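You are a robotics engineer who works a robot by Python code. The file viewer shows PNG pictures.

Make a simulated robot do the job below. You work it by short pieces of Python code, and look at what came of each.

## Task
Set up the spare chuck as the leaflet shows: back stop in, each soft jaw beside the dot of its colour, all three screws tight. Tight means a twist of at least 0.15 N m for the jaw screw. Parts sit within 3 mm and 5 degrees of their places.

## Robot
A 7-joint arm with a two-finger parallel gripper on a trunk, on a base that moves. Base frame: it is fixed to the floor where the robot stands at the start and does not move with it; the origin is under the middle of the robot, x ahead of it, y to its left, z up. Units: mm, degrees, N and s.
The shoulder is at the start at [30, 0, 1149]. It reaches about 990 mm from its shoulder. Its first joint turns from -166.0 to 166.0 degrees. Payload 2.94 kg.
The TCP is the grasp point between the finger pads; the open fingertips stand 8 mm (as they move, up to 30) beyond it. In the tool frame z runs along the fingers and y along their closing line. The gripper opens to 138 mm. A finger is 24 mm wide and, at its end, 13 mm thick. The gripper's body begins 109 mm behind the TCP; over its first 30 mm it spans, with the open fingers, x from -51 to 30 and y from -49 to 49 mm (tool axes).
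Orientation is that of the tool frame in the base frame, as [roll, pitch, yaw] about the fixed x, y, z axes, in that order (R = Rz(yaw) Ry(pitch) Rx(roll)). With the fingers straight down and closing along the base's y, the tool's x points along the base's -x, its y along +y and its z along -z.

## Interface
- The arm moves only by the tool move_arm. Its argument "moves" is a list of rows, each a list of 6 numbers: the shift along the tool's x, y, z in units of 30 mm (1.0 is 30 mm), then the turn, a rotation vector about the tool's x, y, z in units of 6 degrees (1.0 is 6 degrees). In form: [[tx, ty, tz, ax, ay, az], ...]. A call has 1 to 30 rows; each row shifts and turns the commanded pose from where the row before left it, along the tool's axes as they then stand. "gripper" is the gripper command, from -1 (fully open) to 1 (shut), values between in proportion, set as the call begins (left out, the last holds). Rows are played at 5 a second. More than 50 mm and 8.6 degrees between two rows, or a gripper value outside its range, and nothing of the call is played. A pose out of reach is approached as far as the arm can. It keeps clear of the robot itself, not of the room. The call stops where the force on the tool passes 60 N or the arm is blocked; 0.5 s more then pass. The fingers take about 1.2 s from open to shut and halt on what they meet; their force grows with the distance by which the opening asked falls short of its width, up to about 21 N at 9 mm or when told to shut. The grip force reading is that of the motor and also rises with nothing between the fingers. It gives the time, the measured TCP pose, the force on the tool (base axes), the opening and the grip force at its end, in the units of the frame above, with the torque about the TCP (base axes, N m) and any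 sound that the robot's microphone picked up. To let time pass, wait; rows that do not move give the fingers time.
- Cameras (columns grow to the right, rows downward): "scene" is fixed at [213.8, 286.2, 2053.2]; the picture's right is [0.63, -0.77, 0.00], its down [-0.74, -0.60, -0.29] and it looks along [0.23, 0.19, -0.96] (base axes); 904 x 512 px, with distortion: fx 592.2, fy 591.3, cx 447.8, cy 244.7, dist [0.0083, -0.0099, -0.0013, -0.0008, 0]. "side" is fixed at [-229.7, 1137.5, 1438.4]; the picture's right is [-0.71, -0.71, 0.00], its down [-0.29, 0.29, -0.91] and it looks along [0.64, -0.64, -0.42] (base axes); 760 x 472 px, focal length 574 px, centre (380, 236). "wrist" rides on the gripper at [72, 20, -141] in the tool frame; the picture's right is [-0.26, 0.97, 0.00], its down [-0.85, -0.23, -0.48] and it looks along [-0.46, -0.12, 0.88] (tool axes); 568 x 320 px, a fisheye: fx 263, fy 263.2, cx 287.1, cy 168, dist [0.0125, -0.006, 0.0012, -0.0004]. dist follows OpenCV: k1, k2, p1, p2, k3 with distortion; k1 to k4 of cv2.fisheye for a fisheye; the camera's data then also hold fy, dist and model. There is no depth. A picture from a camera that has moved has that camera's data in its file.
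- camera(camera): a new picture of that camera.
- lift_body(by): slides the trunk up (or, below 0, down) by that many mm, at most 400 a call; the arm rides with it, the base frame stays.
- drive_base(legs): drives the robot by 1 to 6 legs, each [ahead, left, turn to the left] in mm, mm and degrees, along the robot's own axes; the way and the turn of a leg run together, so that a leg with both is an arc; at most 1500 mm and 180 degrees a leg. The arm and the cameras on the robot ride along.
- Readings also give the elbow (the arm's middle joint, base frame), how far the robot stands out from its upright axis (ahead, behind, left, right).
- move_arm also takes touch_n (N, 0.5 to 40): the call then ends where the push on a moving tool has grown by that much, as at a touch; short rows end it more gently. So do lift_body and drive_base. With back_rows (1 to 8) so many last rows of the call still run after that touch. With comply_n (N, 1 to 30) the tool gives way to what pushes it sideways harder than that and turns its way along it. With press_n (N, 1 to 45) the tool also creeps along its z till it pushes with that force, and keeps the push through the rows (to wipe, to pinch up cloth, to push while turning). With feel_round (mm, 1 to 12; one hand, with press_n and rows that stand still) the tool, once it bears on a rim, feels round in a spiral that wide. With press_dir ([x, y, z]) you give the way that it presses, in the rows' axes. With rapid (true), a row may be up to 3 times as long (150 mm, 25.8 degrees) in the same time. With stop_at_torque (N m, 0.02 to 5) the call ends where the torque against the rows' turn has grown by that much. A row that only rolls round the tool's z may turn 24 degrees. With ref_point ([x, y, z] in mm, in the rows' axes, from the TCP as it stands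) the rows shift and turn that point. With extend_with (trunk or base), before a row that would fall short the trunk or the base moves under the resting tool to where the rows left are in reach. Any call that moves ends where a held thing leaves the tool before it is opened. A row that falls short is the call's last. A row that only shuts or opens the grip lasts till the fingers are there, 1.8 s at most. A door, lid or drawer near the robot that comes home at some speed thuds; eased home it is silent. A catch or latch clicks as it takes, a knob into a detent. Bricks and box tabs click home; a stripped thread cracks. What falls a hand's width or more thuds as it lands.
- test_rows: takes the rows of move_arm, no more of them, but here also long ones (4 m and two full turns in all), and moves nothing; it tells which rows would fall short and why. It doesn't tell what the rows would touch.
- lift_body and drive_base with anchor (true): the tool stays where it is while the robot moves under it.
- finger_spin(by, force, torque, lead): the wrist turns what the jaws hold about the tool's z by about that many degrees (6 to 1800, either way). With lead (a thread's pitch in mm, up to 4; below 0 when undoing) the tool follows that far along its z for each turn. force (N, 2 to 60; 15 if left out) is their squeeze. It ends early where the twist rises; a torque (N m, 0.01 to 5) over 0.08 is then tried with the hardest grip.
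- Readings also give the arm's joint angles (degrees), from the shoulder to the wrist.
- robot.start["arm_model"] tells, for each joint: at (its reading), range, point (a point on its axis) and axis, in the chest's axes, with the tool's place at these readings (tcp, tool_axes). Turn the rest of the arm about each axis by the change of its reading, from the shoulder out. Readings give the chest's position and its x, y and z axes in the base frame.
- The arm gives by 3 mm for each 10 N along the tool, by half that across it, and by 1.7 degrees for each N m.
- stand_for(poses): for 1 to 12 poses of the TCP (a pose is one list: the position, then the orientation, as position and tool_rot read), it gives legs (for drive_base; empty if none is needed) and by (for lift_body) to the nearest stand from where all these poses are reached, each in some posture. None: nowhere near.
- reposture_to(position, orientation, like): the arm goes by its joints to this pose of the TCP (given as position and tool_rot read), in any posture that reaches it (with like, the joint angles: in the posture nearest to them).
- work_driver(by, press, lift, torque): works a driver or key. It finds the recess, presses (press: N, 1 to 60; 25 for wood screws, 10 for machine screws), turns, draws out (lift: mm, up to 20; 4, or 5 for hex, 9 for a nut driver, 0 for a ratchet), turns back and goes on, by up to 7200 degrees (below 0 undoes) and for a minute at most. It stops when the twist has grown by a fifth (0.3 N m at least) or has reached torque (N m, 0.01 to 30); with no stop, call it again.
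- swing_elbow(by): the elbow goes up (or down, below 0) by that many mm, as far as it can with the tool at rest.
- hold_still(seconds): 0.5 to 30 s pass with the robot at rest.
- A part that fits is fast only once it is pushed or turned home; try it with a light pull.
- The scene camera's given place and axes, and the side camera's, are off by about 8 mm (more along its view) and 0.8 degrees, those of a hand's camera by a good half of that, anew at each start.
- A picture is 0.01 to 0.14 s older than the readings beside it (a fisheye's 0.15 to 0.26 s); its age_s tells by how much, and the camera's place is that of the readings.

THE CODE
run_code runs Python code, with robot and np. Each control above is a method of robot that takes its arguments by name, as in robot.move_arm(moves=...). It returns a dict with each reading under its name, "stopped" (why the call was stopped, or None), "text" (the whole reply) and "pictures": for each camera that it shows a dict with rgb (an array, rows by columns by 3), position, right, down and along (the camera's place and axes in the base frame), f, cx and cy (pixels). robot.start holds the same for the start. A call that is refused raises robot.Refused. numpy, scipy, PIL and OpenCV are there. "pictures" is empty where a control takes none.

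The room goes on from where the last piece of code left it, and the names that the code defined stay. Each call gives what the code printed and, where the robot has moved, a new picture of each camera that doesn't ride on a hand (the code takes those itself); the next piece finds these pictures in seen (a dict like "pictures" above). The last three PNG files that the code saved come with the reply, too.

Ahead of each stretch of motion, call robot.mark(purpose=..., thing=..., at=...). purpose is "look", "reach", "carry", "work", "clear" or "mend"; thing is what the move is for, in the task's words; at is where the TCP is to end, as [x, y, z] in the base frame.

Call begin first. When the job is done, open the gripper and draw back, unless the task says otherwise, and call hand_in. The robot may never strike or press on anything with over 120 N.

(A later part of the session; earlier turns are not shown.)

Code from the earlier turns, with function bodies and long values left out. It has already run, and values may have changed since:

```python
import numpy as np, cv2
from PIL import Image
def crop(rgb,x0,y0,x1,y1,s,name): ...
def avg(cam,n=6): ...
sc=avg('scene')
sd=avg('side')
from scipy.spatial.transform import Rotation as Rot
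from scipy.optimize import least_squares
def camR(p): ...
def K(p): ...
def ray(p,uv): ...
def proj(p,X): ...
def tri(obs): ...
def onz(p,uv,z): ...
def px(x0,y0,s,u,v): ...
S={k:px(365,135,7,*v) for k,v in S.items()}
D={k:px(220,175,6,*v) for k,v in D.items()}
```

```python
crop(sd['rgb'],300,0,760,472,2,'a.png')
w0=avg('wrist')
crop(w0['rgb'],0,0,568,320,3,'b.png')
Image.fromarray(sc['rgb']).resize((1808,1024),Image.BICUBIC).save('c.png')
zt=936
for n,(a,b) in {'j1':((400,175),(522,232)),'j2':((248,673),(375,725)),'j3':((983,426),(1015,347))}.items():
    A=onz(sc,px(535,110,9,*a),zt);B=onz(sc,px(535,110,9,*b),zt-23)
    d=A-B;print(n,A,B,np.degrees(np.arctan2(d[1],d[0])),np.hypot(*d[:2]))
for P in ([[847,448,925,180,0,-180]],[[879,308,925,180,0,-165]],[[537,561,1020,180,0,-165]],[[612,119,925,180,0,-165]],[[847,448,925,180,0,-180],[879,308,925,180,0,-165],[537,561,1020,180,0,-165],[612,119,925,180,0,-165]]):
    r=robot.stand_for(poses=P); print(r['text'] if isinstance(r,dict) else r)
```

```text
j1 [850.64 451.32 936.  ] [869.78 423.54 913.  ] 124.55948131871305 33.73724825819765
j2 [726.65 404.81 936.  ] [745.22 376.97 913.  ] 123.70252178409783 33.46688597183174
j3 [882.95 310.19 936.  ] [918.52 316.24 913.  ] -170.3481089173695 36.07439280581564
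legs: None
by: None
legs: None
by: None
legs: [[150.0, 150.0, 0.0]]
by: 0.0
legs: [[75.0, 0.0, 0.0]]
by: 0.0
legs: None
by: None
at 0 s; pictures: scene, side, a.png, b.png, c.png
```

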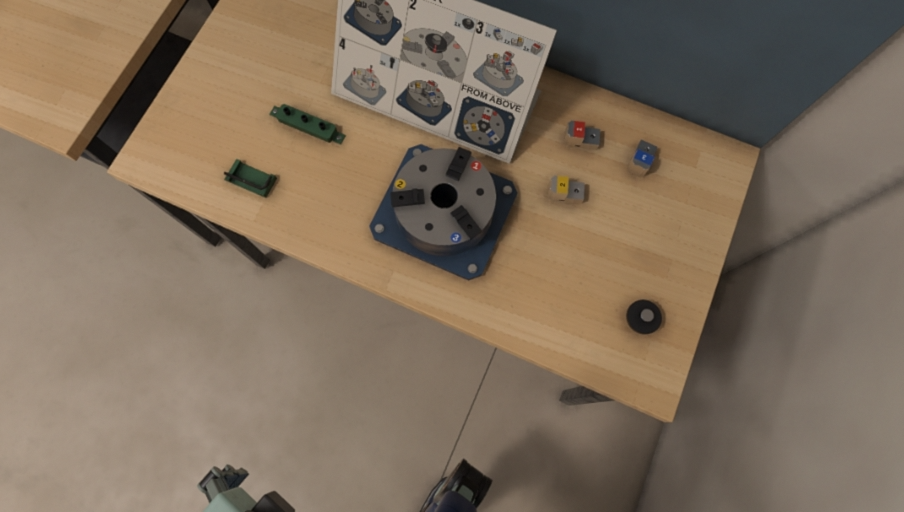

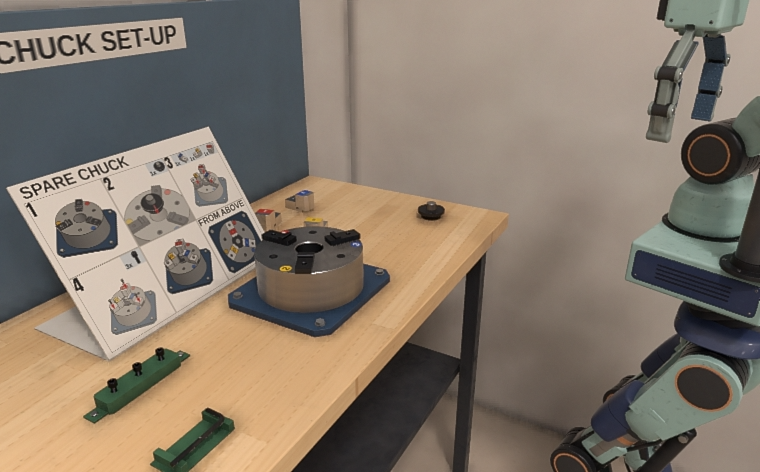

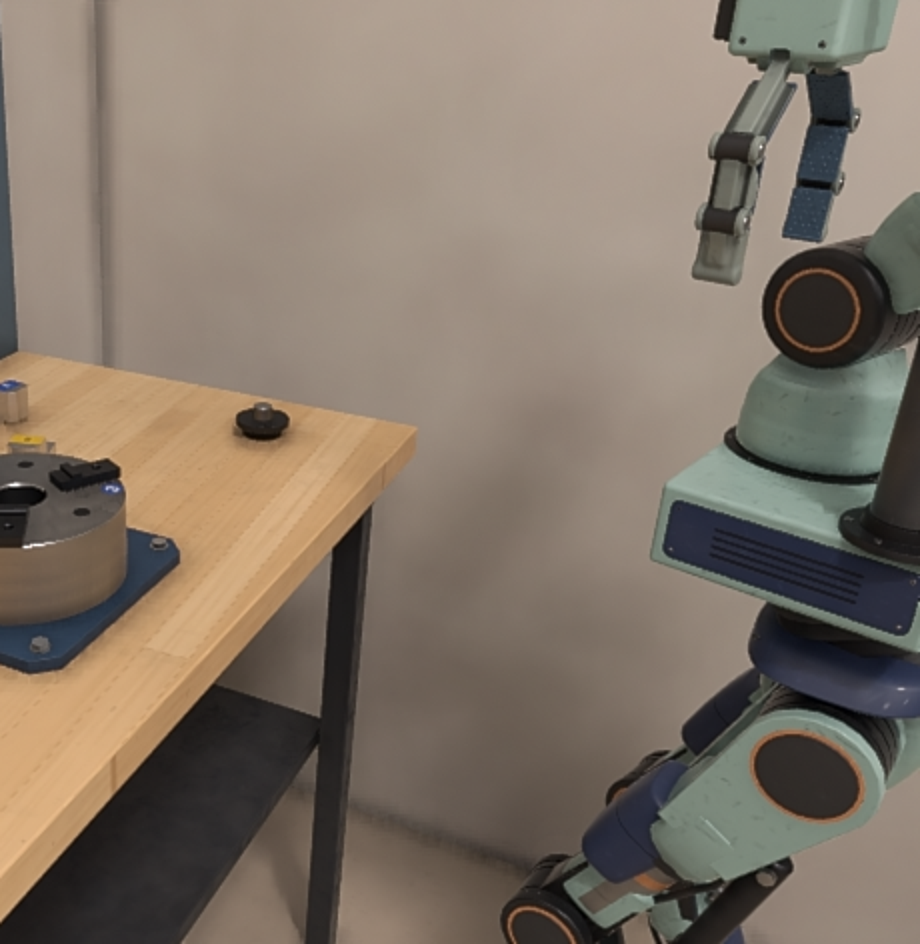

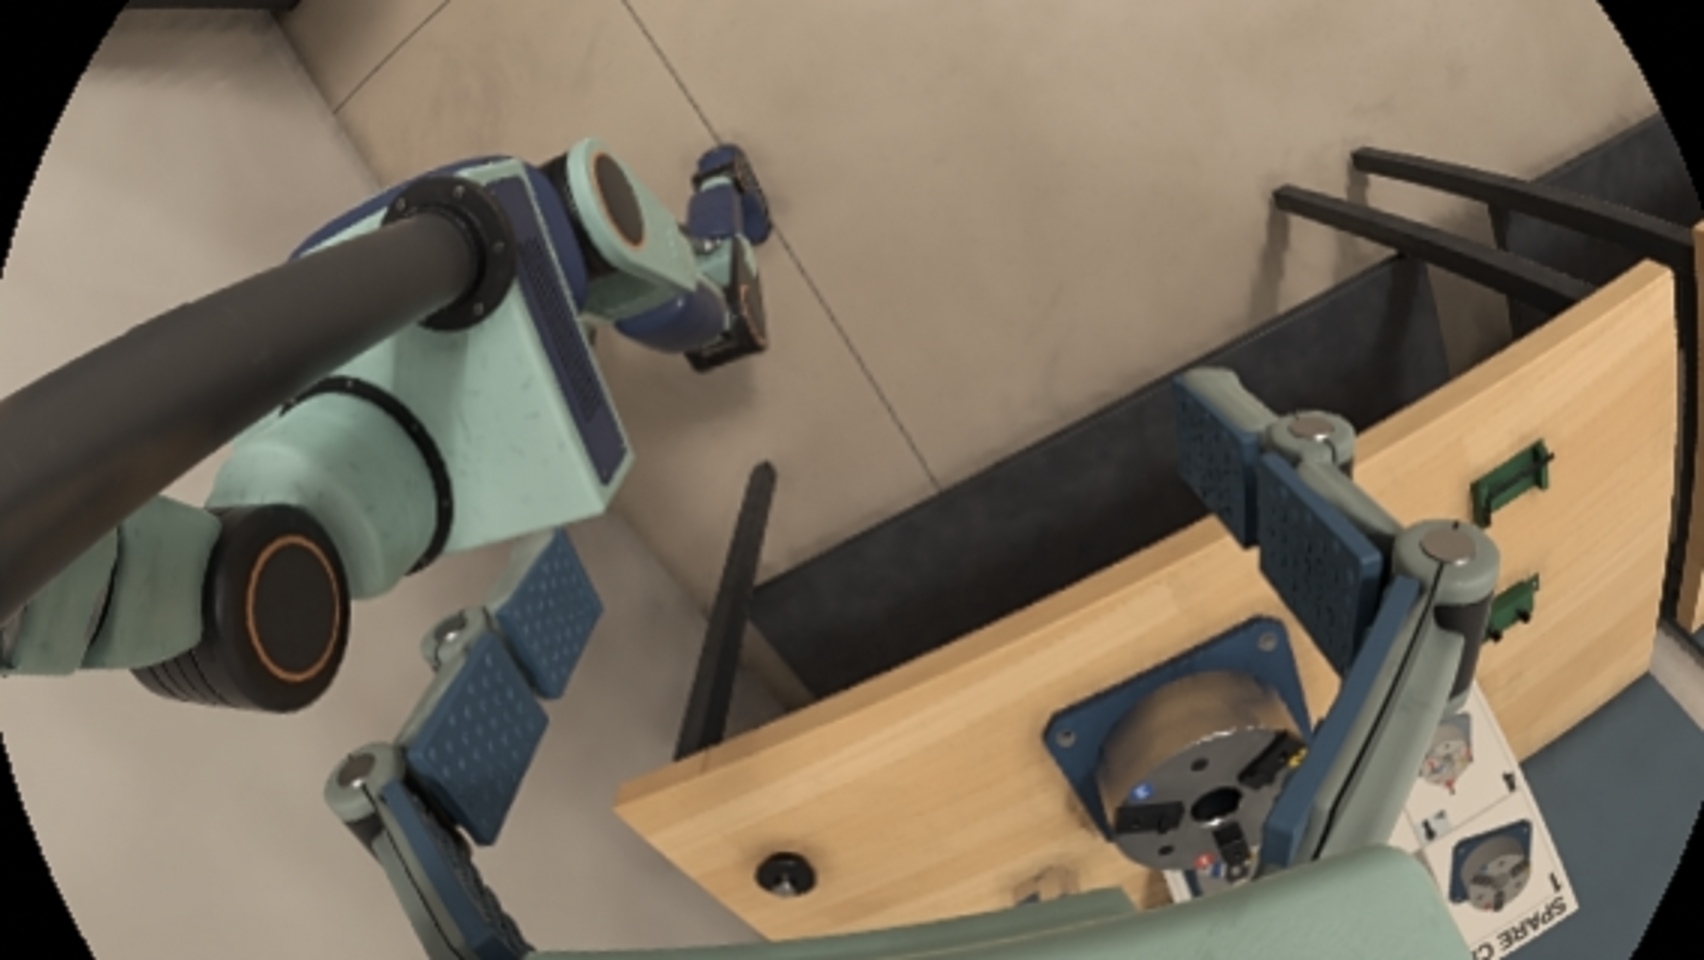

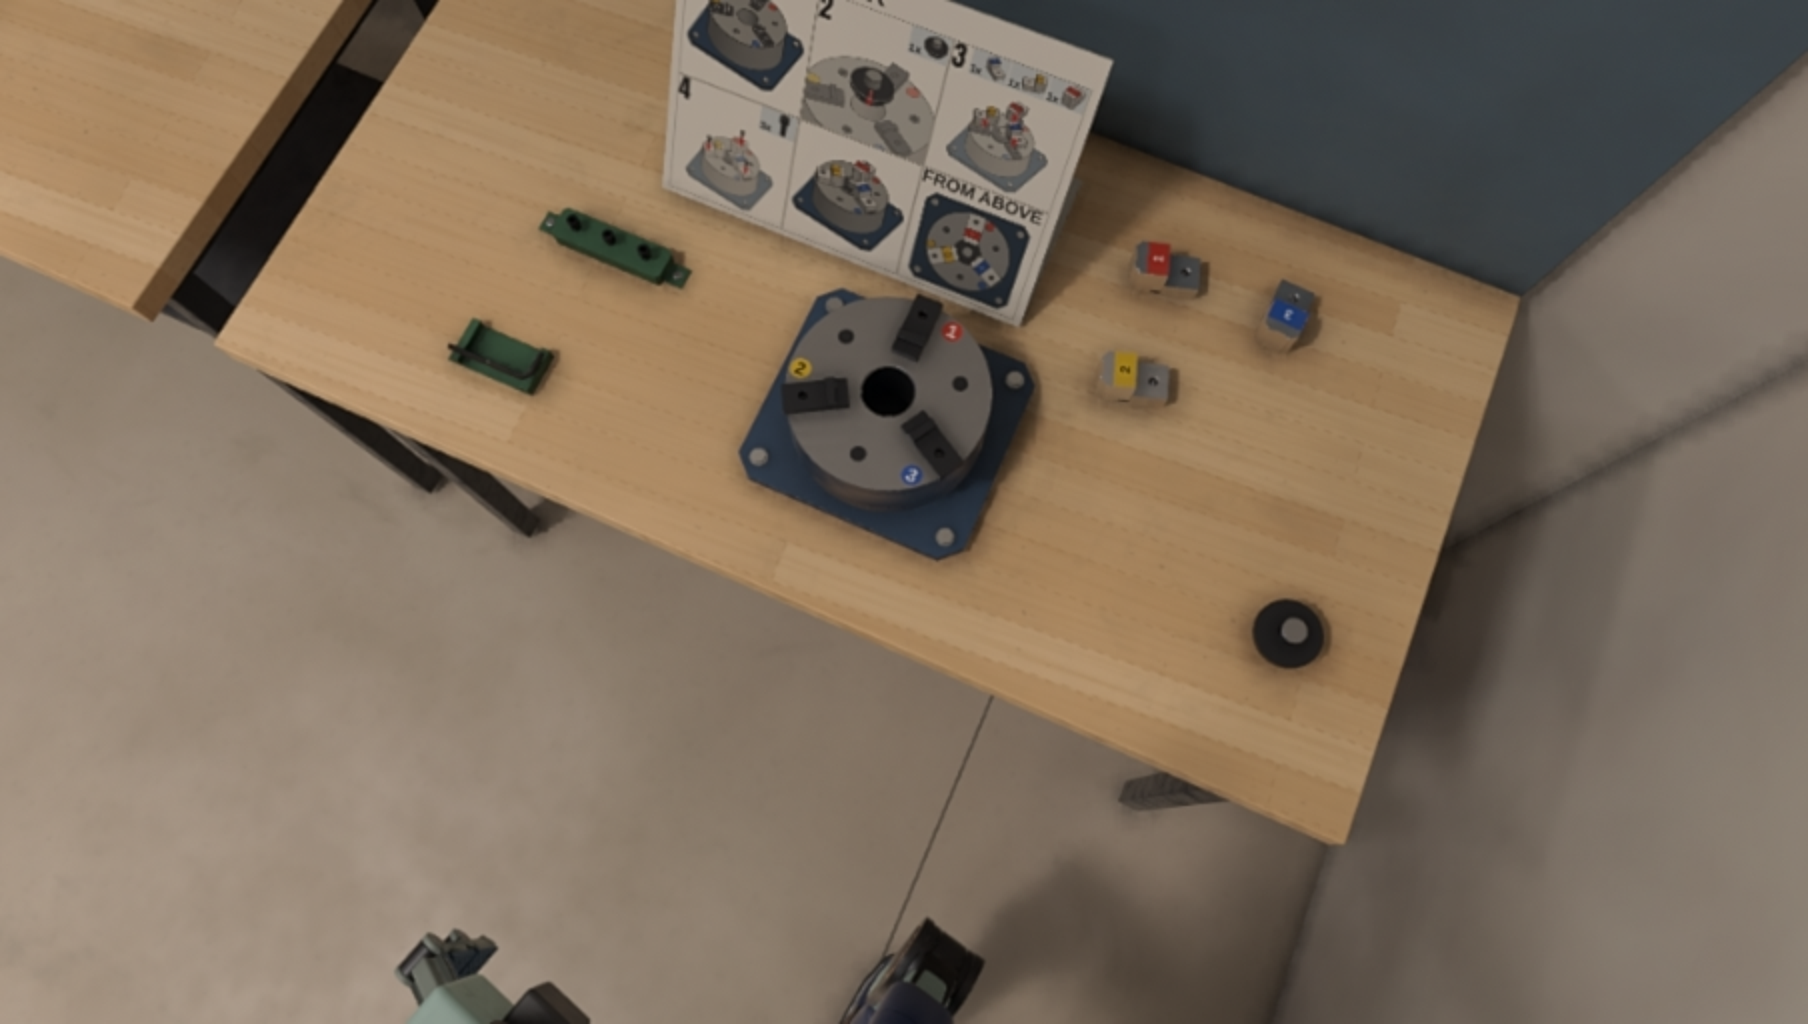

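```python
th=np.radians(15.5); nn=np.array([np.cos(th),np.sin(th),0]); tt=np.array([-np.sin(th),np.cos(th),0])
def nt(X): X=np.array(X); return np.array([X@nn,X@tt,X[2]])
for n,o in {'knee1':[(sc,(463.5,459)),(w0,(255,116))],'knee2':[(sc,(491,482)),(w0,(233,124))],'shelf':[(sd,(460,359)),(w0,(250,196))],
 'kneehub':[(sd,(570,470)),(w0,(252,103))],'hip':[(sd,(703,388)),(w0,(205,66))],'chestFL':[(sd,(632,244)),(w0,(201,171))],'chestFLb':[(sd,(626,278)),(w0,(211,152))],
 'legfoot':[(sc,(562,398)),(w0,(255,154))],'legfootL':[(sc,(266,266)),(w0,(425,66))],'cornerL':[(sc,(108,172)),(w0,(557,90))],'cornerR':[(sc,(672,421)),(w0,(204.5,268.5)),(sd,(508,213))],
 'leafTR':[(sc,(556,30)),(sd,(209,126))],'leafBL':[(sc,(331,93)),(sd,(109,359))],'knob':[(sc,S['knob']),(w0,(262,294)),(sd,D['knob'])],'bore':[(sc,S['bore']),(w0,(405,268)),(sd,D['bore'])]}.items():
    X,e=tri(o);print(n,X,nt(X),e)
for uv in [(665,425),(638,511)]: X=onz(sc,uv,0);print('wall',X,nt(X))
for uv in [(511,162),(331,93),(550,68),(759,149)]: X=onz(sc,uv,893);print('leaf/back',X,nt(X))
for uv in [(110,37),(97,10)]: X=onz(w0,uv,0);print('wall',X,nt(X))
for x in [700,750,780,800,820]:
    P=x*nn+200*tt
    r=robot.stand_for(poses=[[P[0],P[1],925,180,0,-165]]); print(x,r['legs'],r['by'])
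```

```text
knee1 [173.6  197.77 492.97] [220.14 144.19 492.97] [10.15, 10.15]
knee2 [174.67 115.13 514.06] [199.08  64.26 514.06] [9.77, 9.77]
shelf [533.01  44.43 452.33] [525.5  -99.63 452.33] [11.76, 11.76]
kneehub [130.78 185.01 449.91] [175.47 143.33 449.91] [2.31, 2.31]
hip [-62.66 167.84 777.93] [-15.53 178.48 777.93] [0.62, 0.62]
chestFL [106.48 162.53 998.89] [146.04 128.16 998.89] [0.33, 0.33]
chestFLb [101.77 167.42 932.63] [142.81 134.14 932.63] [1.83, 1.83]
legfoot [515.99  36.87  29.74] [ 507.08 -102.36   29.74] [14.69, 14.69]
legfootL [ 234.66 1136.39  -30.92] [ 529.81 1032.35  -30.92] [15.67, 15.67]
cornerL [ 163.73 1190.26  858.98] [ 475.86 1103.22  858.98] [9.41, 9.41]
cornerR [486.23 -40.37 886.76] [ 457.76 -168.84  886.76] [5.47, 8.38, 4.37]
leafTR [ 854.2   560.04 1155.39] [ 972.8   311.4  1155.39] [5.89, 5.89]
leafBL [590.11 923.5  899.23] [815.45 732.22 899.23] [9.28, 9.28]
knob [612.85 112.73 919.89] [620.68 -55.15 919.89] [7.51, 10.58, 5.99]
bore [541.44 553.44 976.68] [669.65 388.62 976.68] [12.03, 11.26, 1.58]
wall [ 672.84 -269.29    0.  ] [ 576.4 -439.3    0. ]
wall [ 397.2  -347.15    0.  ] [ 289.98 -440.67    0.  ]
leaf/back [718.99 524.41 893.  ] [832.98 313.2  893.  ]
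leaf/back [598.82 935.81 893.  ] [827.13 741.75 893.  ]
leaf/back [958.43 597.32 893.  ] [1083.2   319.47  893.  ]
leaf/back [1081.    128.99  893.  ] [1076.16 -164.58  893.  ]
wall [-455.4  -600.54    0.  ] [-599.33 -457.      0.  ]
wall [-663.27 -635.34    0.  ] [-808.94 -434.98    0.  ]
700 [[150.0, 75.0, 0.0]] 0.0
750 [[150.0, 150.0, 0.0]] 0.0
780 [[150.0, 225.0, 0.0]] 0.0
800 [[150.0, 225.0, 0.0]] 0.0
820 [[150.0, 300.0, 0.0]] 0.0
at 0 s; pictures: scene, side
```

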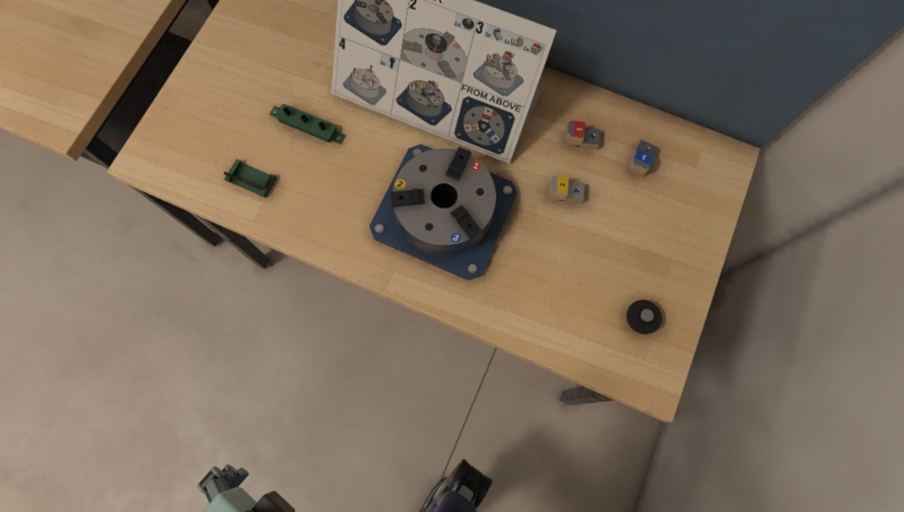

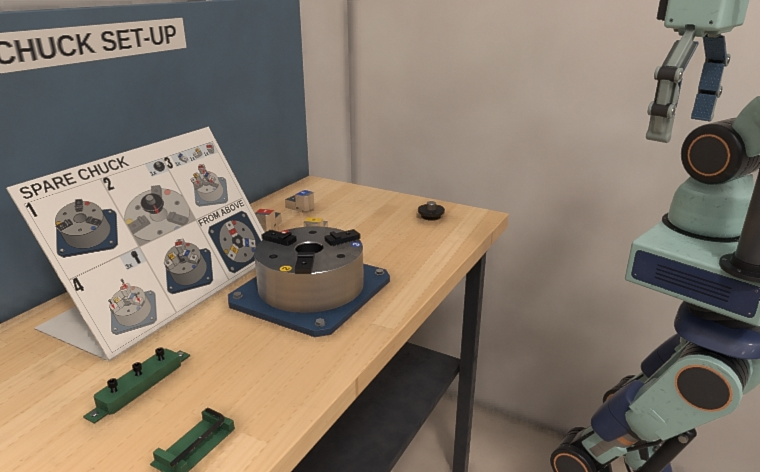

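```python
def RR(rpy): return Rot.from_euler('xyz',rpy,degrees=True).as_matrix()
def rpy(R): return Rot.from_matrix(R).as_euler('xyz',degrees=True)
def down(a):
    # tool z down, tool x (camera side) at heading a
    a=np.radians(a); x=np.array([np.cos(a),np.sin(a),0]); z=np.array([0,0,-1.]); return np.array([x,np.cross(z,x),z]).T
def row(P0,R0,P1,R1):
    return list(R0.T@(np.array(P1)-P0)/30)+list(np.degrees(Rot.from_matrix(R0.T@R1).as_rotvec())/6)
P0=np.array(robot.start['position']);R0=RR(robot.start['tool_rot'])
for d in [560,600,640,670,690,705]:
    P=np.array([30+d*np.cos(.5),d*np.sin(.5),925])
    Pm=np.array([350,350,1150])
    r=robot.test_rows(moves=[row(P0,R0,Pm,down(190)),row(Pm,down(190),P,down(200))]); print(d,r['text'])
for n_ in [840,860,900]:
  for t_ in [200,400]:
    P=n_*nn+t_*tt
    r=robot.stand_for(poses=[[P[0],P[1],925,180,0,-165]]); print(n_,t_,r['legs'],r['by'], r['legs'] and nt(r['legs'][0]))
```

```text
560 would fall short: row 1, 2 (row 1: the arm would meet the robot's body; short by 313.0 mm and 9.0 degrees; another posture of the arm reaches the last pose; with extend_with the robot looks for a place from which the rows are in reach)
600 would fall short: row 1, 2 (row 1: the arm would meet the robot's body; short by 313.0 mm and 9.0 degrees; another posture of the arm reaches the last pose; with extend_with the robot looks for a place from which the rows are in reach)
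640 would fall short: row 1, 2 (row 1: the arm would meet the robot's body; short by 313.0 mm and 9.0 degrees; another posture of the arm reaches the last pose; with extend_with the robot looks for a place from which the rows are in reach)
670 would fall short: row 1, 2 (row 1: the arm would meet the robot's body; short by 313.0 mm and 9.0 degrees; another posture of the arm reaches the last pose; with extend_with the robot looks for a place from which the rows are in reach)
690 would fall short: row 1, 2 (row 1: the arm would meet the robot's body; short by 313.0 mm and 9.0 degrees; another posture of the arm reaches the last pose; with extend_with the robot looks for a place from which the rows are in reach)
705 would fall short: row 1, 2 (row 1: the arm would meet the robot's body; short by 313.0 mm and 9.0 degrees; another posture of the arm reaches the last pose; with extend_with the robot looks for a place from which the rows are in reach)
840 200 [[150.0, 300.0, 0.0]] 0.0 [224.72 249.     0.  ]
840 400 [[150.0, 300.0, 0.0]] 0.0 [224.72 249.     0.  ]
860 200 [[150.0, 300.0, 0.0]] 0.0 [224.72 249.     0.  ]
860 400 [[150.0, 300.0, 0.0]] 0.0 [224.72 249.     0.  ]
900 200 [[150.0, 300.0, 0.0]] 0.0 [224.72 249.     0.  ]
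900 400 [[150.0, 300.0, 0.0]] 0.0 [224.72 249.     0.  ]
at 0 s; pictures: scene, side
```

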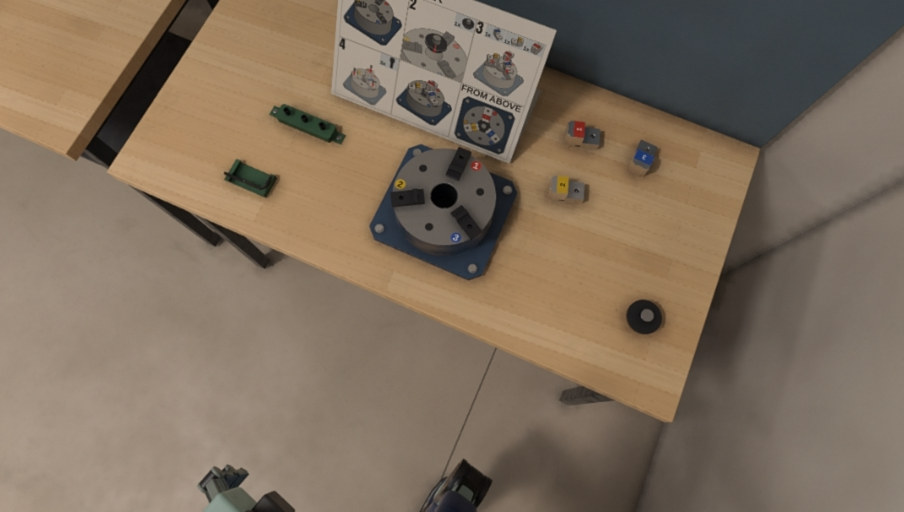

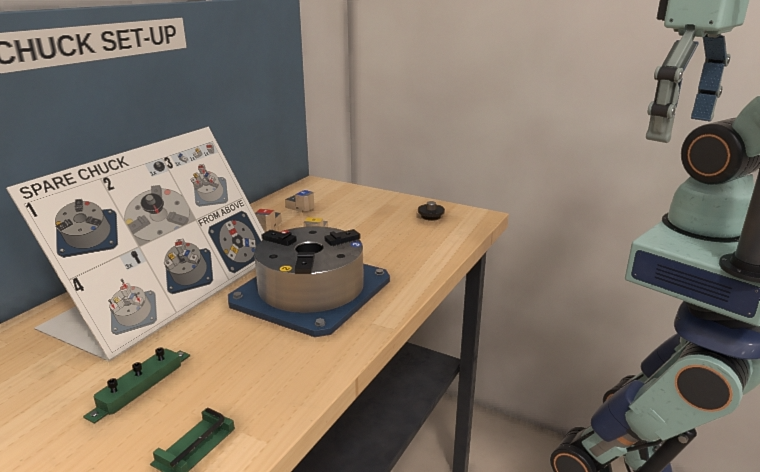

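```python
print('mast base',tri([(sd,(750,262)),(w0,(150,83))]))
for uv in [(100,105),(50,135),(0,168)]:
    d=ray(w0,uv); o=w0['position']; s=(120-o[1])/d[1]; print(o+s*d)
AM=robot.start['arm_model']
def fk(q,chest=None,cR=np.eye(3)):
    R=np.eye(3);t=np.zeros(3);pts=[]
    for i in range(7):
        p=np.array(AM['point'][i]);a=np.array(AM['axis'][i]);a=a/np.linalg.norm(a)
        pts.append(R@p+t)
        Ri=Rot.from_rotvec(a*np.radians(q[i]-AM['at'][i])).as_matrix()
        t=t+R@(p-Ri@p);R=R@Ri
    P=R@np.array(AM['tcp'])+t; T=R@np.array(AM['tool_axes']).T
    c=np.zeros(3) if chest is None else np.array(chest)
    return cR@P+c,cR@T,np.array(pts)@cR.T+c
for q in ([0,0,0,0,0,0,0],[0,30,0,70,0,80,0],[0,30,0,70,0,80,50]):
    P,T,pts=fk(q);print(q,P,T[:,0],T[:,2]);print(pts)
for P in ([50,354,1263],[100,354,1263],[200,354,1263],[0,500,1263],[0,600,1150],[150,500,1200],[-200,450,1263],[300,200,1263],[300,300,1400]):
    print(P,robot.test_rows(moves=[row(P0,R0,P,R0)])['text'])
```

```text
mast base (array([ -73.33,  152.5 , 1024.34]), [0.65, 0.65])
[ -76.4   120.   1118.15]
[ -74.26  120.   1216.65]
[ -75.1   120.   1289.93]
[0, 0, 0, 0, 0, 0, 0] [ 29.97   0.04 981.98] [ 1. -0. -0.] [ 0. -0.  1.]
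[[  30.      0.   -140.  ]
 [  30.      0.      0.  ]
 [  29.97   -0.03  107.98]
 [  64.25   -0.03  360.  ]
 [  30.08   -0.    471.98]
 [  30.     -0.01  709.98]
 [  30.04   -0.04  779.98]]
[0, 30, 0, 70, 0, 80, 0] [590.3   -0.03  -4.4 ] [-1.  0.  0.] [-0. -0. -1.]
[[  30.      0.   -140.  ]
 [  30.      0.      0.  ]
 [  83.96   -0.03   93.53]
 [ 239.67   -0.04  294.65]
 [ 355.87   -0.03  308.86]
 [ 590.27   -0.07  267.6 ]
 [ 590.23   -0.09  197.6 ]]
[0, 30, 0, 70, 0, 80, 50] [590.33  -0.12  -4.4 ] [-0.64  0.77 -0.  ] [-0. -0. -1.]
[[  30.      0.   -140.  ]
 [  30.      0.      0.  ]
 [  83.96   -0.03   93.53]
 [ 239.67   -0.04  294.65]
 [ 355.87   -0.03  308.86]
 [ 590.27   -0.07  267.6 ]
 [ 590.23   -0.09  197.6 ]]
[50, 354, 1263] would fall short: row 1 (row 1: the arm would meet the robot's body; short by 3.0 mm and 0.0 degrees; another posture of the arm reaches the last pose; with extend_with the robot looks for a place from which the rows are in reach)
[100, 354, 1263] would fall short: row 1 (row 1: the arm would meet the robot's body; short by 54.0 mm and 0.0 degrees; another posture of the arm reaches the last pose; with extend_with the robot looks for a place from which the rows are in reach)
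[200, 354, 1263] would fall short: row 1 (row 1: the arm would meet the robot's body; short by 153.0 mm and 0.0 degrees; another posture of the arm reaches the last pose; with extend_with the robot looks for a place from which the rows are in reach)
[0, 500, 1263] would fall short: row 1 (row 1: the arm would meet the robot's body; short by 108.0 mm and 0.0 degrees; another posture of the arm reaches the last pose; with extend_with the robot looks for a place from which the rows are in reach)
[0, 600, 1150] would fall short: row 1 (row 1: the arm would meet the robot's body; short by 224.0 mm and 0.0 degrees; another posture of the arm reaches the last pose; with extend_with the robot looks for a place from which the rows are in reach)
[150, 500, 1200] would fall short: row 1 (row 1: the arm would meet the robot's body; short by 182.0 mm and 0.0 degrees; another posture of the arm reaches the last pose; with extend_with the robot looks for a place from which the rows are in reach)
[-200, 450, 1263] would fall short: row 1 (row 1: the arm would meet the robot's body; short by 7.0 mm and 0.0 degrees; another posture of the arm reaches the last pose; with extend_with the robot looks for a place from which the rows are in reach)
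[300, 200, 1263] would fall short: row 1 (row 1: the arm would meet the robot's body; short by 262.0 mm and 0.0 degrees; another posture of the arm reaches the last pose; with extend_with the robot looks for a place from which the rows are in reach)
[300, 300, 1400] would fall short: row 1 (row 1: the arm would meet the robot's body; short by 294.0 mm and 0.0 degrees; another posture of the arm reaches the last pose; with extend_with the robot looks for a place from which the rows are in reach)
at 0 s; pictures: scene, side
```

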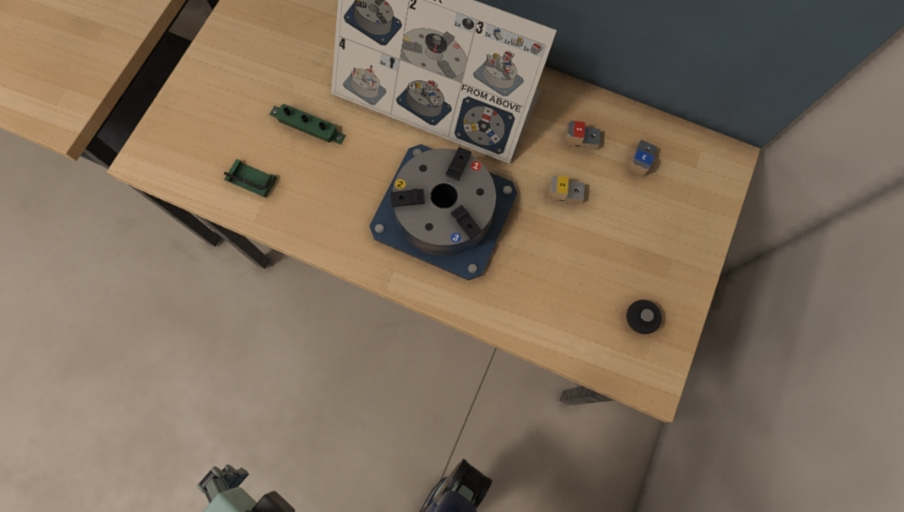

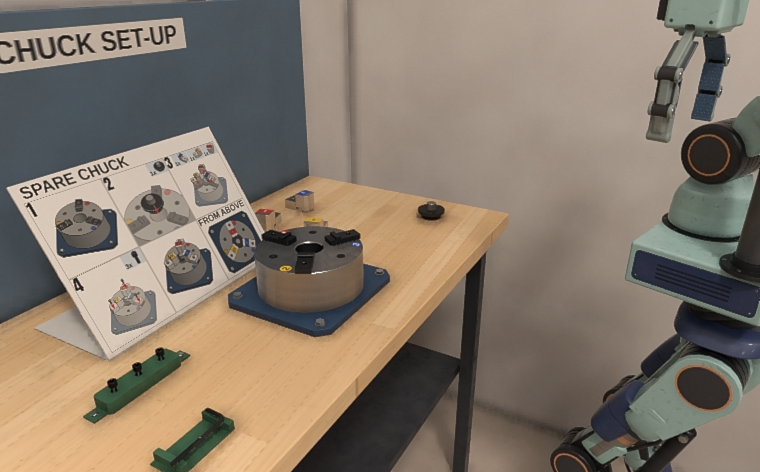

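```python
import time
def test(path,P=None,R=None):
    P=P0 if P is None else P; R=R0 if R is None else R
    rows=[]
    for Pn,Rn in path:
        rows.append(row(P,R,Pn,Rn));P=np.array(Pn,float);R=Rn
    return robot.test_rows(moves=rows)
t0=time.time()
for a in ([0,354,1400],[0,354,1470],[0,250,1520],[-50,280,1500],[-100,300,1450],[0,280,1263],[50,280,1400],[0,354,1100],[-100,354,1263],[-300,200,1350]):
    r=test([(a,R0),([300,200,a[2]],R0)]);print(a,r['text'][:150])
print(time.time()-t0, {k:v for k,v in r.items() if k not in('pictures','text')})
```

```text
[0, 354, 1400] would fall short: row 1, 2 (row 1: the arm would meet the robot's body; short by 87.0 mm and 0.0 degrees; another posture of the arm reaches the last 
[0, 354, 1470] would fall short: row 1, 2 (row 1: the arm would meet the robot's body; short by 163.0 mm and 0.0 degrees; no clear posture reaches the last pose from
[0, 250, 1520] would fall short: row 1, 2 (row 1: the arm would meet the robot's body; short by 240.0 mm and 0.0 degrees; no clear posture reaches the last pose from
[-50, 280, 1500] would fall short: row 1, 2 (row 1: the arm would meet the robot's body; short by 207.0 mm and 0.0 degrees; no clear posture reaches the last pose from
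[-100, 300, 1450] would fall short: row 1, 2 (row 1: the arm would meet the robot's body; short by 165.0 mm and 0.0 degrees; the last pose is in reach with the trunk mo
[0, 280, 1263] would fall short: row 1, 2 (row 1: the arm would meet the robot's body; short by 21.0 mm and 0.0 degrees; another posture of the arm reaches the last 
[50, 280, 1400] would fall short: row 1, 2 (row 1: the arm would meet the robot's body; short by 121.0 mm and 0.0 degrees; another posture of the arm reaches the last
[0, 354, 1100] would fall short: row 2 (row 2: the arm would meet the robot's body; short by 227.0 mm and 0.0 degrees; another posture of the arm reaches the last po
[-100, 354, 1263] would fall short: row 2 (row 2: the arm would meet the robot's body; short by 322.0 mm and 0.0 degrees; another posture of the arm reaches the last po
[-300, 200, 1350] would fall short: row 2 (row 2: the arm would meet the robot's body; short by 439.0 mm and 0.0 degrees; another posture of the arm reaches the last po
5.618091583251953 {'stopped': None, 'would fall short': "row 2 (row 2: the arm would meet the robot's body; short by 439.0 mm and 0.0 degrees; another posture of the arm reaches the last pose; with extend_with the robot looks for a place from which the rows are in reach)"}
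at 0 s; pictures: scene, side
```

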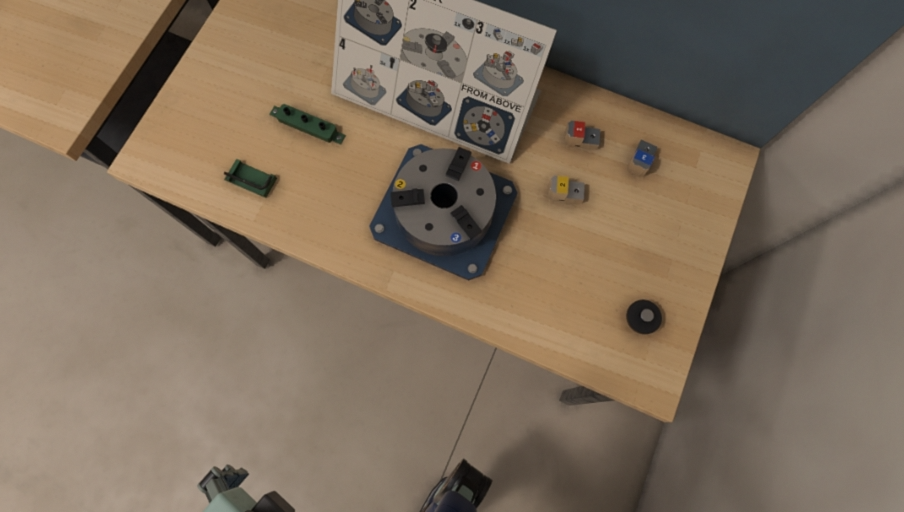

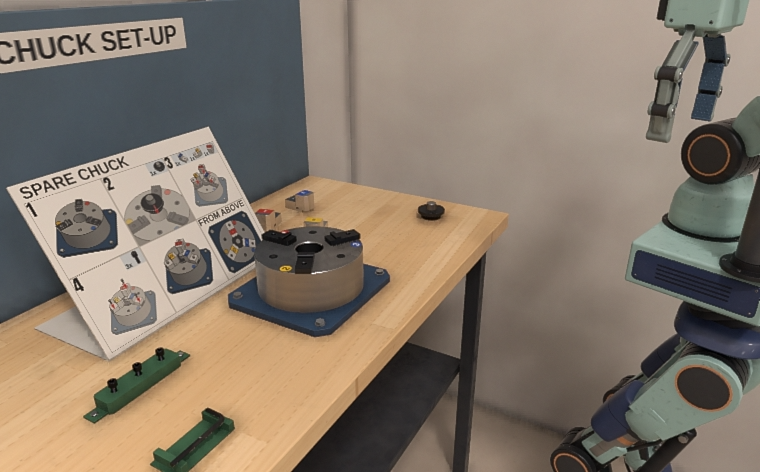

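```python
crop(sd['rgb'],660,90,760,330,4,'a.png')
def Rzx(z,x):
    z=np.array(z,float);z/=np.linalg.norm(z);x=np.array(x,float);x=x-z*(x@z);x/=np.linalg.norm(x);return np.array([x,np.cross(z,x),z]).T
def tail(r):
    t=r['text']; return t[t.find('degrees;')+9:][:70] if 'degrees;' in t else t[:70]
for z in [1500,1600,1700,1800,1850,1900,1950]:
    # gripper body centred on the mast line
    c=np.array([-73,140,z]); d=np.array([-0.6,0.8,0.0 if z<1800 else 0.8]); d/=np.linalg.norm(d)
    out=[]
    for off in (0,250):
        cc=c+off*np.array([0.8,-0.6,0])
        out.append(tail(test([(cc+d*140,Rzx(d,[0,0,1]))])))
    print(z,out)
```

```text
1500 ['the last pose is in reach with the trunk moved by -200.0 mm; with exte', 'another posture of the arm reaches the last pose; with extend_with the']
1600 ['the last pose is in reach with the trunk moved by -100.0 mm; with exte', 'the last pose is in reach with the trunk moved by -100.0 mm; with exte']
1700 ['another posture of the arm reaches the last pose; with extend_with the', 'another posture of the arm reaches the last pose; with extend_with the']
1800 ['another posture of the arm reaches the last pose; with extend_with the', 'another posture of the arm reaches the last pose; with extend_with the']
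1850 ['another posture of the arm reaches the last pose; with extend_with the', 'another posture of the arm reaches the last pose; with extend_with the']
1900 ['another posture of the arm reaches the last pose; with extend_with the', 'another posture of the arm reaches the last pose; with extend_with the']
1950 ['the last pose is in reach with the trunk moved by 50.0 mm; with extend', 'the last pose is in reach with the trunk moved by 50.0 mm; with extend']
at 0 s; pictures: scene, side, a.png
```

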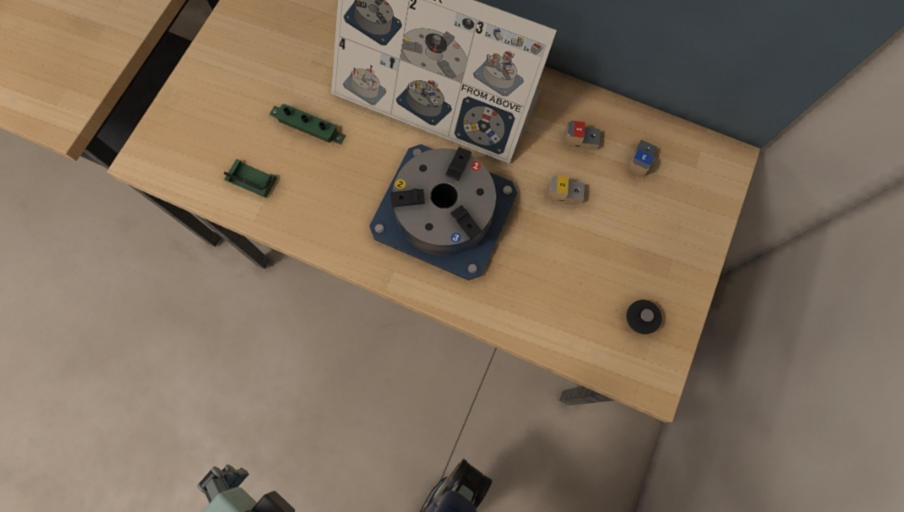

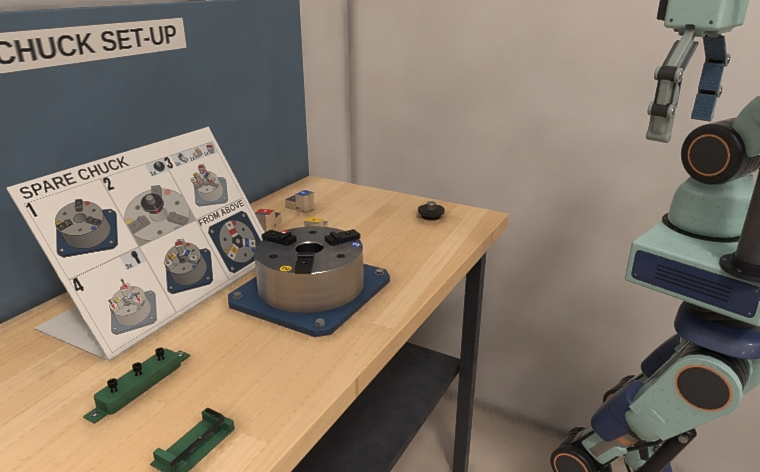

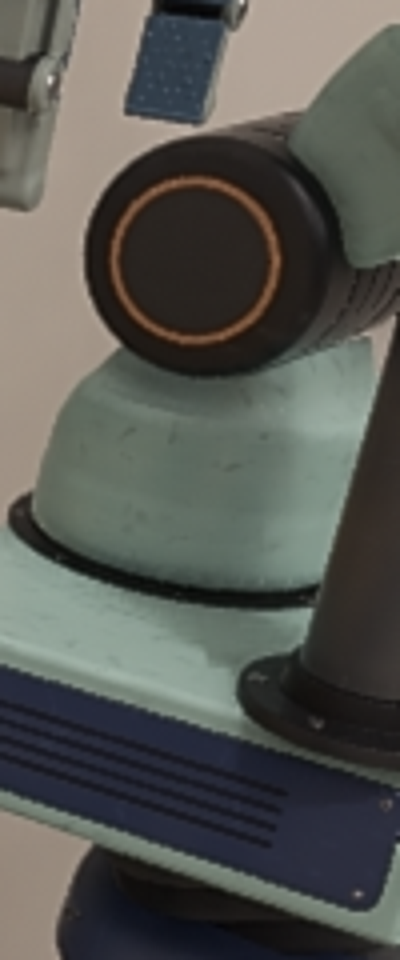

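```python
crop(w0['rgb'],340,130,540,310,6,'a.png')
crop(sd['rgb'],630,0,760,160,6,'b.png')
crop(sc['rgb'],185,452,305,512,9,'c.png')
a=onz(sc,(672,421),893);b=onz(sc,(108,172),893);print(a,b,np.degrees(np.arctan2(*(b-a)[1::-1]))-90,nt(a),nt(b))
```

```text
[487.56 -33.91 893.  ] [ 158.14 1172.14  893.  ] 15.277336483121644 [ 460.77 -162.97  893.  ] [ 465.63 1087.25  893.  ]
at 0 s; pictures: a.png, b.png, c.png
```

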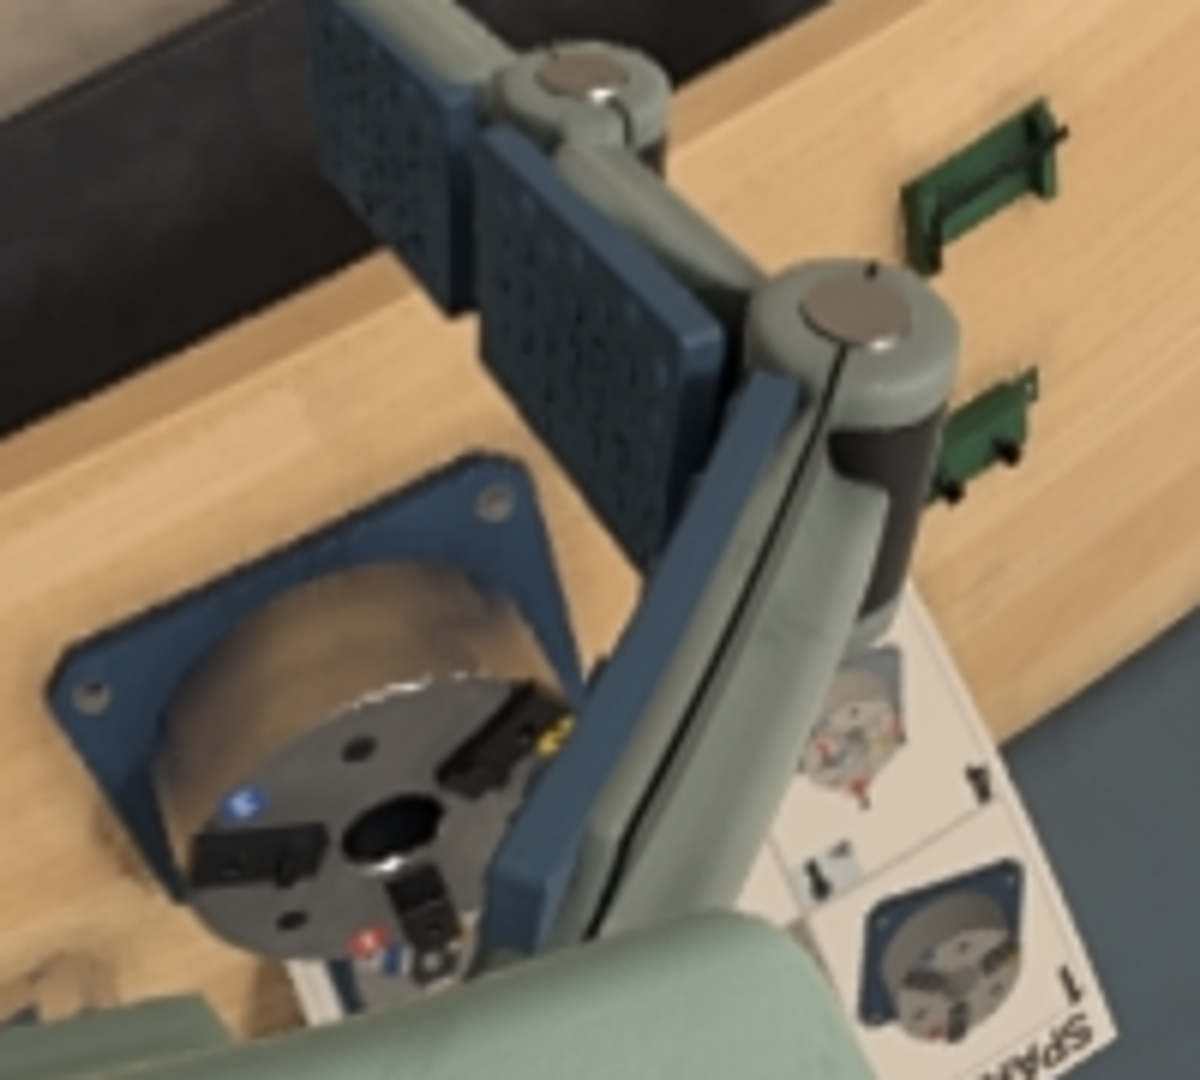

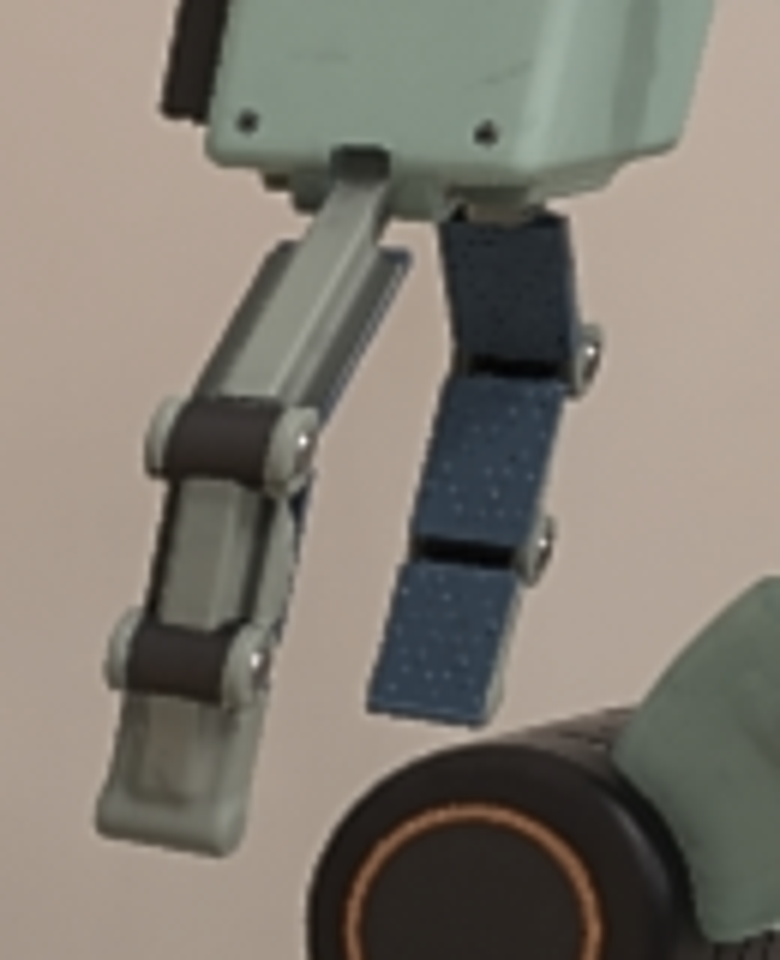

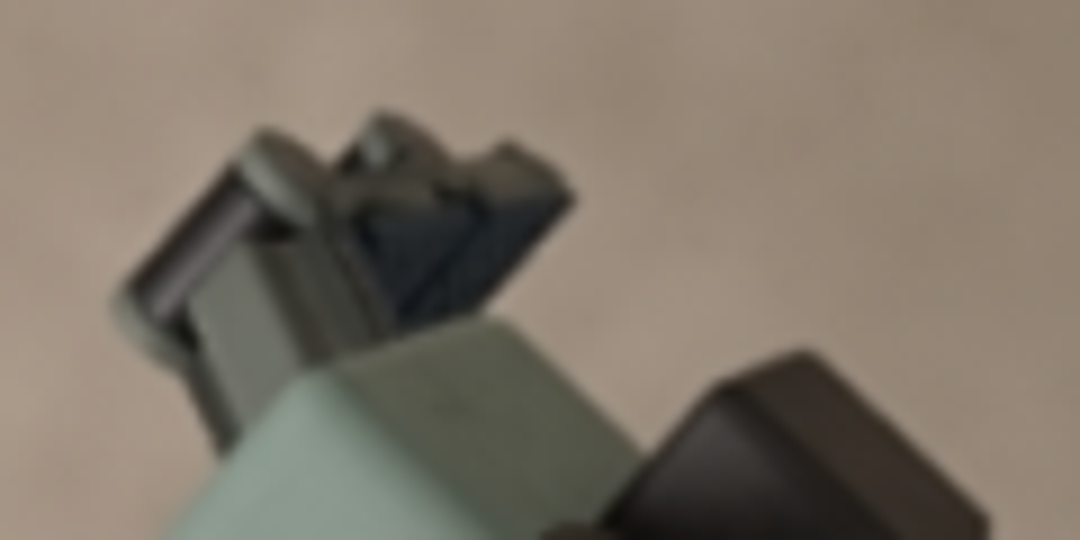

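```python
# wrist mount (nominal) from start data
Mt0=R0.T@(np.array(w0['position'])-P0); MR0=R0.T@camR(w0); print(Mt0,MR0.T)
CAL={'sc':np.zeros(6),'sd':np.zeros(6),'w':np.zeros(6)}
def setcam(p,pos,R):
    q=dict(p);q['position']=pos;q['right'],q['down'],q['along']=R.T;return q
def fixcam(p,c): return setcam(p,np.array(p['position'])+c[:3],camR(p)@Rot.from_rotvec(np.radians(c[3:])).as_matrix())
def wcam(p,c=None):
    c=CAL['w'] if c is None else c
    R=camR(p); return setcam(p,np.array(p['position'])+R@MR0.T@c[:3],R@Rot.from_rotvec(np.radians(c[3:])).as_matrix())
S['cR']=np.array([672,421.]);D['cR']=np.array([508,213.]);S['cL']=np.array([108,172.]);S['cB']=np.array([759,149.]);D['cB']=np.array([309,176.])
S['lTR']=np.array([555.5,30.]);D['lTR']=px(0,120,4,835,25);S['lBL']=px(310,0,5,105,470);D['lBL']=px(0,120,4,437,958);D['lTL']=px(0,120,4,24,270)
W0={k:px(340,130,6,*v) for k,v in {'bore':(393,830),'d3':(243,804),'d1':(368,942),'B':(292,920),'C':(359,748),'bnl':(494,505),'bnr':(92,697),'s1':(1011,455),'s2':(952,494),'ktip':(1067,132),'r1':(1028,386),'lTL':(1117,1035)}.items()}
W0['cR']=np.array([204.3,268.3]);W0['knob']=np.array([262,295.]);W0['cL']=np.array([556.5,89.])
TO=[('w',px(0,0,3,557,528),[12,-69,8]),('w',px(0,0,3,603,607),[-12,-69,8]),('w',px(0,0,3,1172,377),[12,69,8]),('w',px(0,0,3,1178,472),[-12,69,8]),
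    ('sd',px(630,0,6,366,710),[-12,-69,8]),('sd',px(630,0,6,486,725),[12,-69,8]),('sc',px(185,452,9,578,198),[-12,69,8])]
names=sorted(set(S)|set(D)|set(W0))
def cams(x): return {'sc':fixcam(sc,x[:6]),'sd':fixcam(sd,x[6:12]),'w':wcam(w0,x[12:18])}
OB={'sc':S,'sd':D,'w':W0}
C0=cams(np.zeros(18))
X0=np.array([tri([(C0[c],OB[c][n]) for c in OB if n in OB[c]])[0] for n in names])
def res(x):
    C=cams(x);X=x[18:].reshape(-1,3);r=[]
    for c in OB:
        ii=[i for i,n in enumerate(names) if n in OB[c]]
        r+=list(((proj(C[c],X[ii])-np.array([OB[c][names[i]] for i in ii]))/0.5).ravel())
    for c,uv,t in TO: r+=list((proj(C[c],P0+R0@np.array(t))-uv)/1.5)
    r+=list(x[:18]/np.array([6,6,6,.6,.6,.6]*2+[3,3,3,.3,.3,.3]))
    z=lambda n:X[names.index(n),2]
    for g in (['A','B','C','d1','d2','d3'],['bnl','bnr','bfl'],['j1','j2','j3'],['cR','cL','cB','lBL'],['s1','s2','s3'],['r1','r2']):
        m=np.mean([z(n) for n in g]); r+=[(z(n)-m)/1 for n in g]
    return np.array(r)
o=least_squares(res,np.r_[np.zeros(18),X0.ravel()],loss='soft_l1')
print(o.x[:18].reshape(3,6),np.sqrt(np.mean(o.fun**2)))
PT=dict(zip(names,o.x[18:].reshape(-1,3)))
for n in names: print(n,PT[n],nt(PT[n]))
CAL={'sc':o.x[:6],'sd':o.x[6:12],'w':o.x[12:18]}
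C=cams(o.x)
for n,ob in {'knee1':[('sc',(463.5,459)),('w',(255,116))],'knee2':[('sc',(491,482)),('w',(233,124))],'shelf':[('sd',(460,359)),('w',(250,196))],'legfoot':[('sc',(562,398)),('w',(255,154))],'legfootL':[('sc',(266,266)),('w',(425,66))]}.items():
    X,e=tri([(C[c],uv) for c,uv in ob]);print(n,X,nt(X),e)
```

```text
[  72.5   19.5 -141.6] [[-0.26  0.97 -0.  ]
 [-0.85 -0.23 -0.48]
 [-0.46 -0.12  0.88]]
[[ 0.53 -5.95 -7.68 -0.52  0.73 -0.33]
 [-5.32  0.63 -3.12 -0.12  0.14  0.01]
 [ 4.37  2.21  0.83 -0.21 -0.38 -0.1 ]] 0.5058189763512504
A [563.07 611.91 965.62] [706.12 439.18 965.62]
B [596.13 493.44 965.84] [706.32 316.19 965.84]
C [476.97 524.43 965.78] [599.77 377.9  965.78]
bfl [607.41 667.91 891.55] [763.81 481.29 891.55]
bnl [427.69 617.48 891.07] [577.15 480.73 891.07]
bnr [483.19 417.13 891.79] [577.09 272.83 891.79]
bore [544.71 542.91 965.71] [669.99 377.6  965.71]
cB [1097.68  103.36  871.57] [1085.38 -193.74  871.57]
cL [ 158.63 1146.04  872.06] [ 459.12 1061.96  872.06]
cR [494.95 -63.83 872.23] [ 459.89 -193.78  872.23]
d1 [634.05 533.57 966.44] [753.58 344.72 966.44]
d2 [508.94 624.55 965.56] [657.33 465.83 965.56]
d3 [493.49 470.98 965.96] [601.4  321.97 965.96]
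h1 [626.34 565.64 975.76] [754.72 377.69 975.76]
h2 [485.9  601.13 976.29] [628.87 449.42 976.29]
h3 [524.44 463.23 976.67] [629.16 306.23 976.67]
j1 [858.15 429.54 917.93] [941.73 184.59 917.93]
j2 [733.27 382.2  918.21] [808.74 172.34 918.21]
j3 [891.75 286.83 918.09] [935.97  38.09 918.09]
j3h [929.21 293.03 893.22] [973.73  34.05 893.22]
knob [621.41  94.59 909.98] [624.09 -74.91 909.98]
kshort [369.81 868.47 889.33] [588.44 738.06 889.33]
ktip [313.5  948.24 889.24] [555.51 829.97 889.24]
lBL [599.86 911.51 873.79] [821.63 718.05 873.79]
lTL [ 745.51  955.94 1139.78] [ 973.86  721.94 1139.78]
lTR [ 862.15  546.59 1142.17] [ 976.86  296.31 1142.17]
r1 [488.05 976.7  875.54] [731.32 810.76 875.54]
r2 [530.58 825.27 876.36] [731.83 653.47 876.36]
s1 [498.47 941.71 906.3 ] [732.   774.25 906.3 ]
s2 [510.22 900.35 906.3 ] [732.27 731.26 906.3 ]
s3 [521.44 859.58 906.46] [732.19 688.97 906.46]
knee1 [180.8  171.86 437.58] [220.15 117.29 437.58] [0.02, 0.02]
knee2 [182.15  85.19 458.8 ] [198.29  33.41 458.8 ] [0.85, 0.85]
shelf [536.29  31.84 436.51] [ 525.29 -112.64  436.51] [7.42, 7.42]
legfoot [534.57   1.16 -29.61] [ 515.44 -141.74  -29.61] [3.03, 3.03]
legfootL [ 230.14 1088.74    6.53] [512.72 987.65   6.53] [0.61, 0.61]
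at 0 s; pictures: none, as the robot has not moved
```

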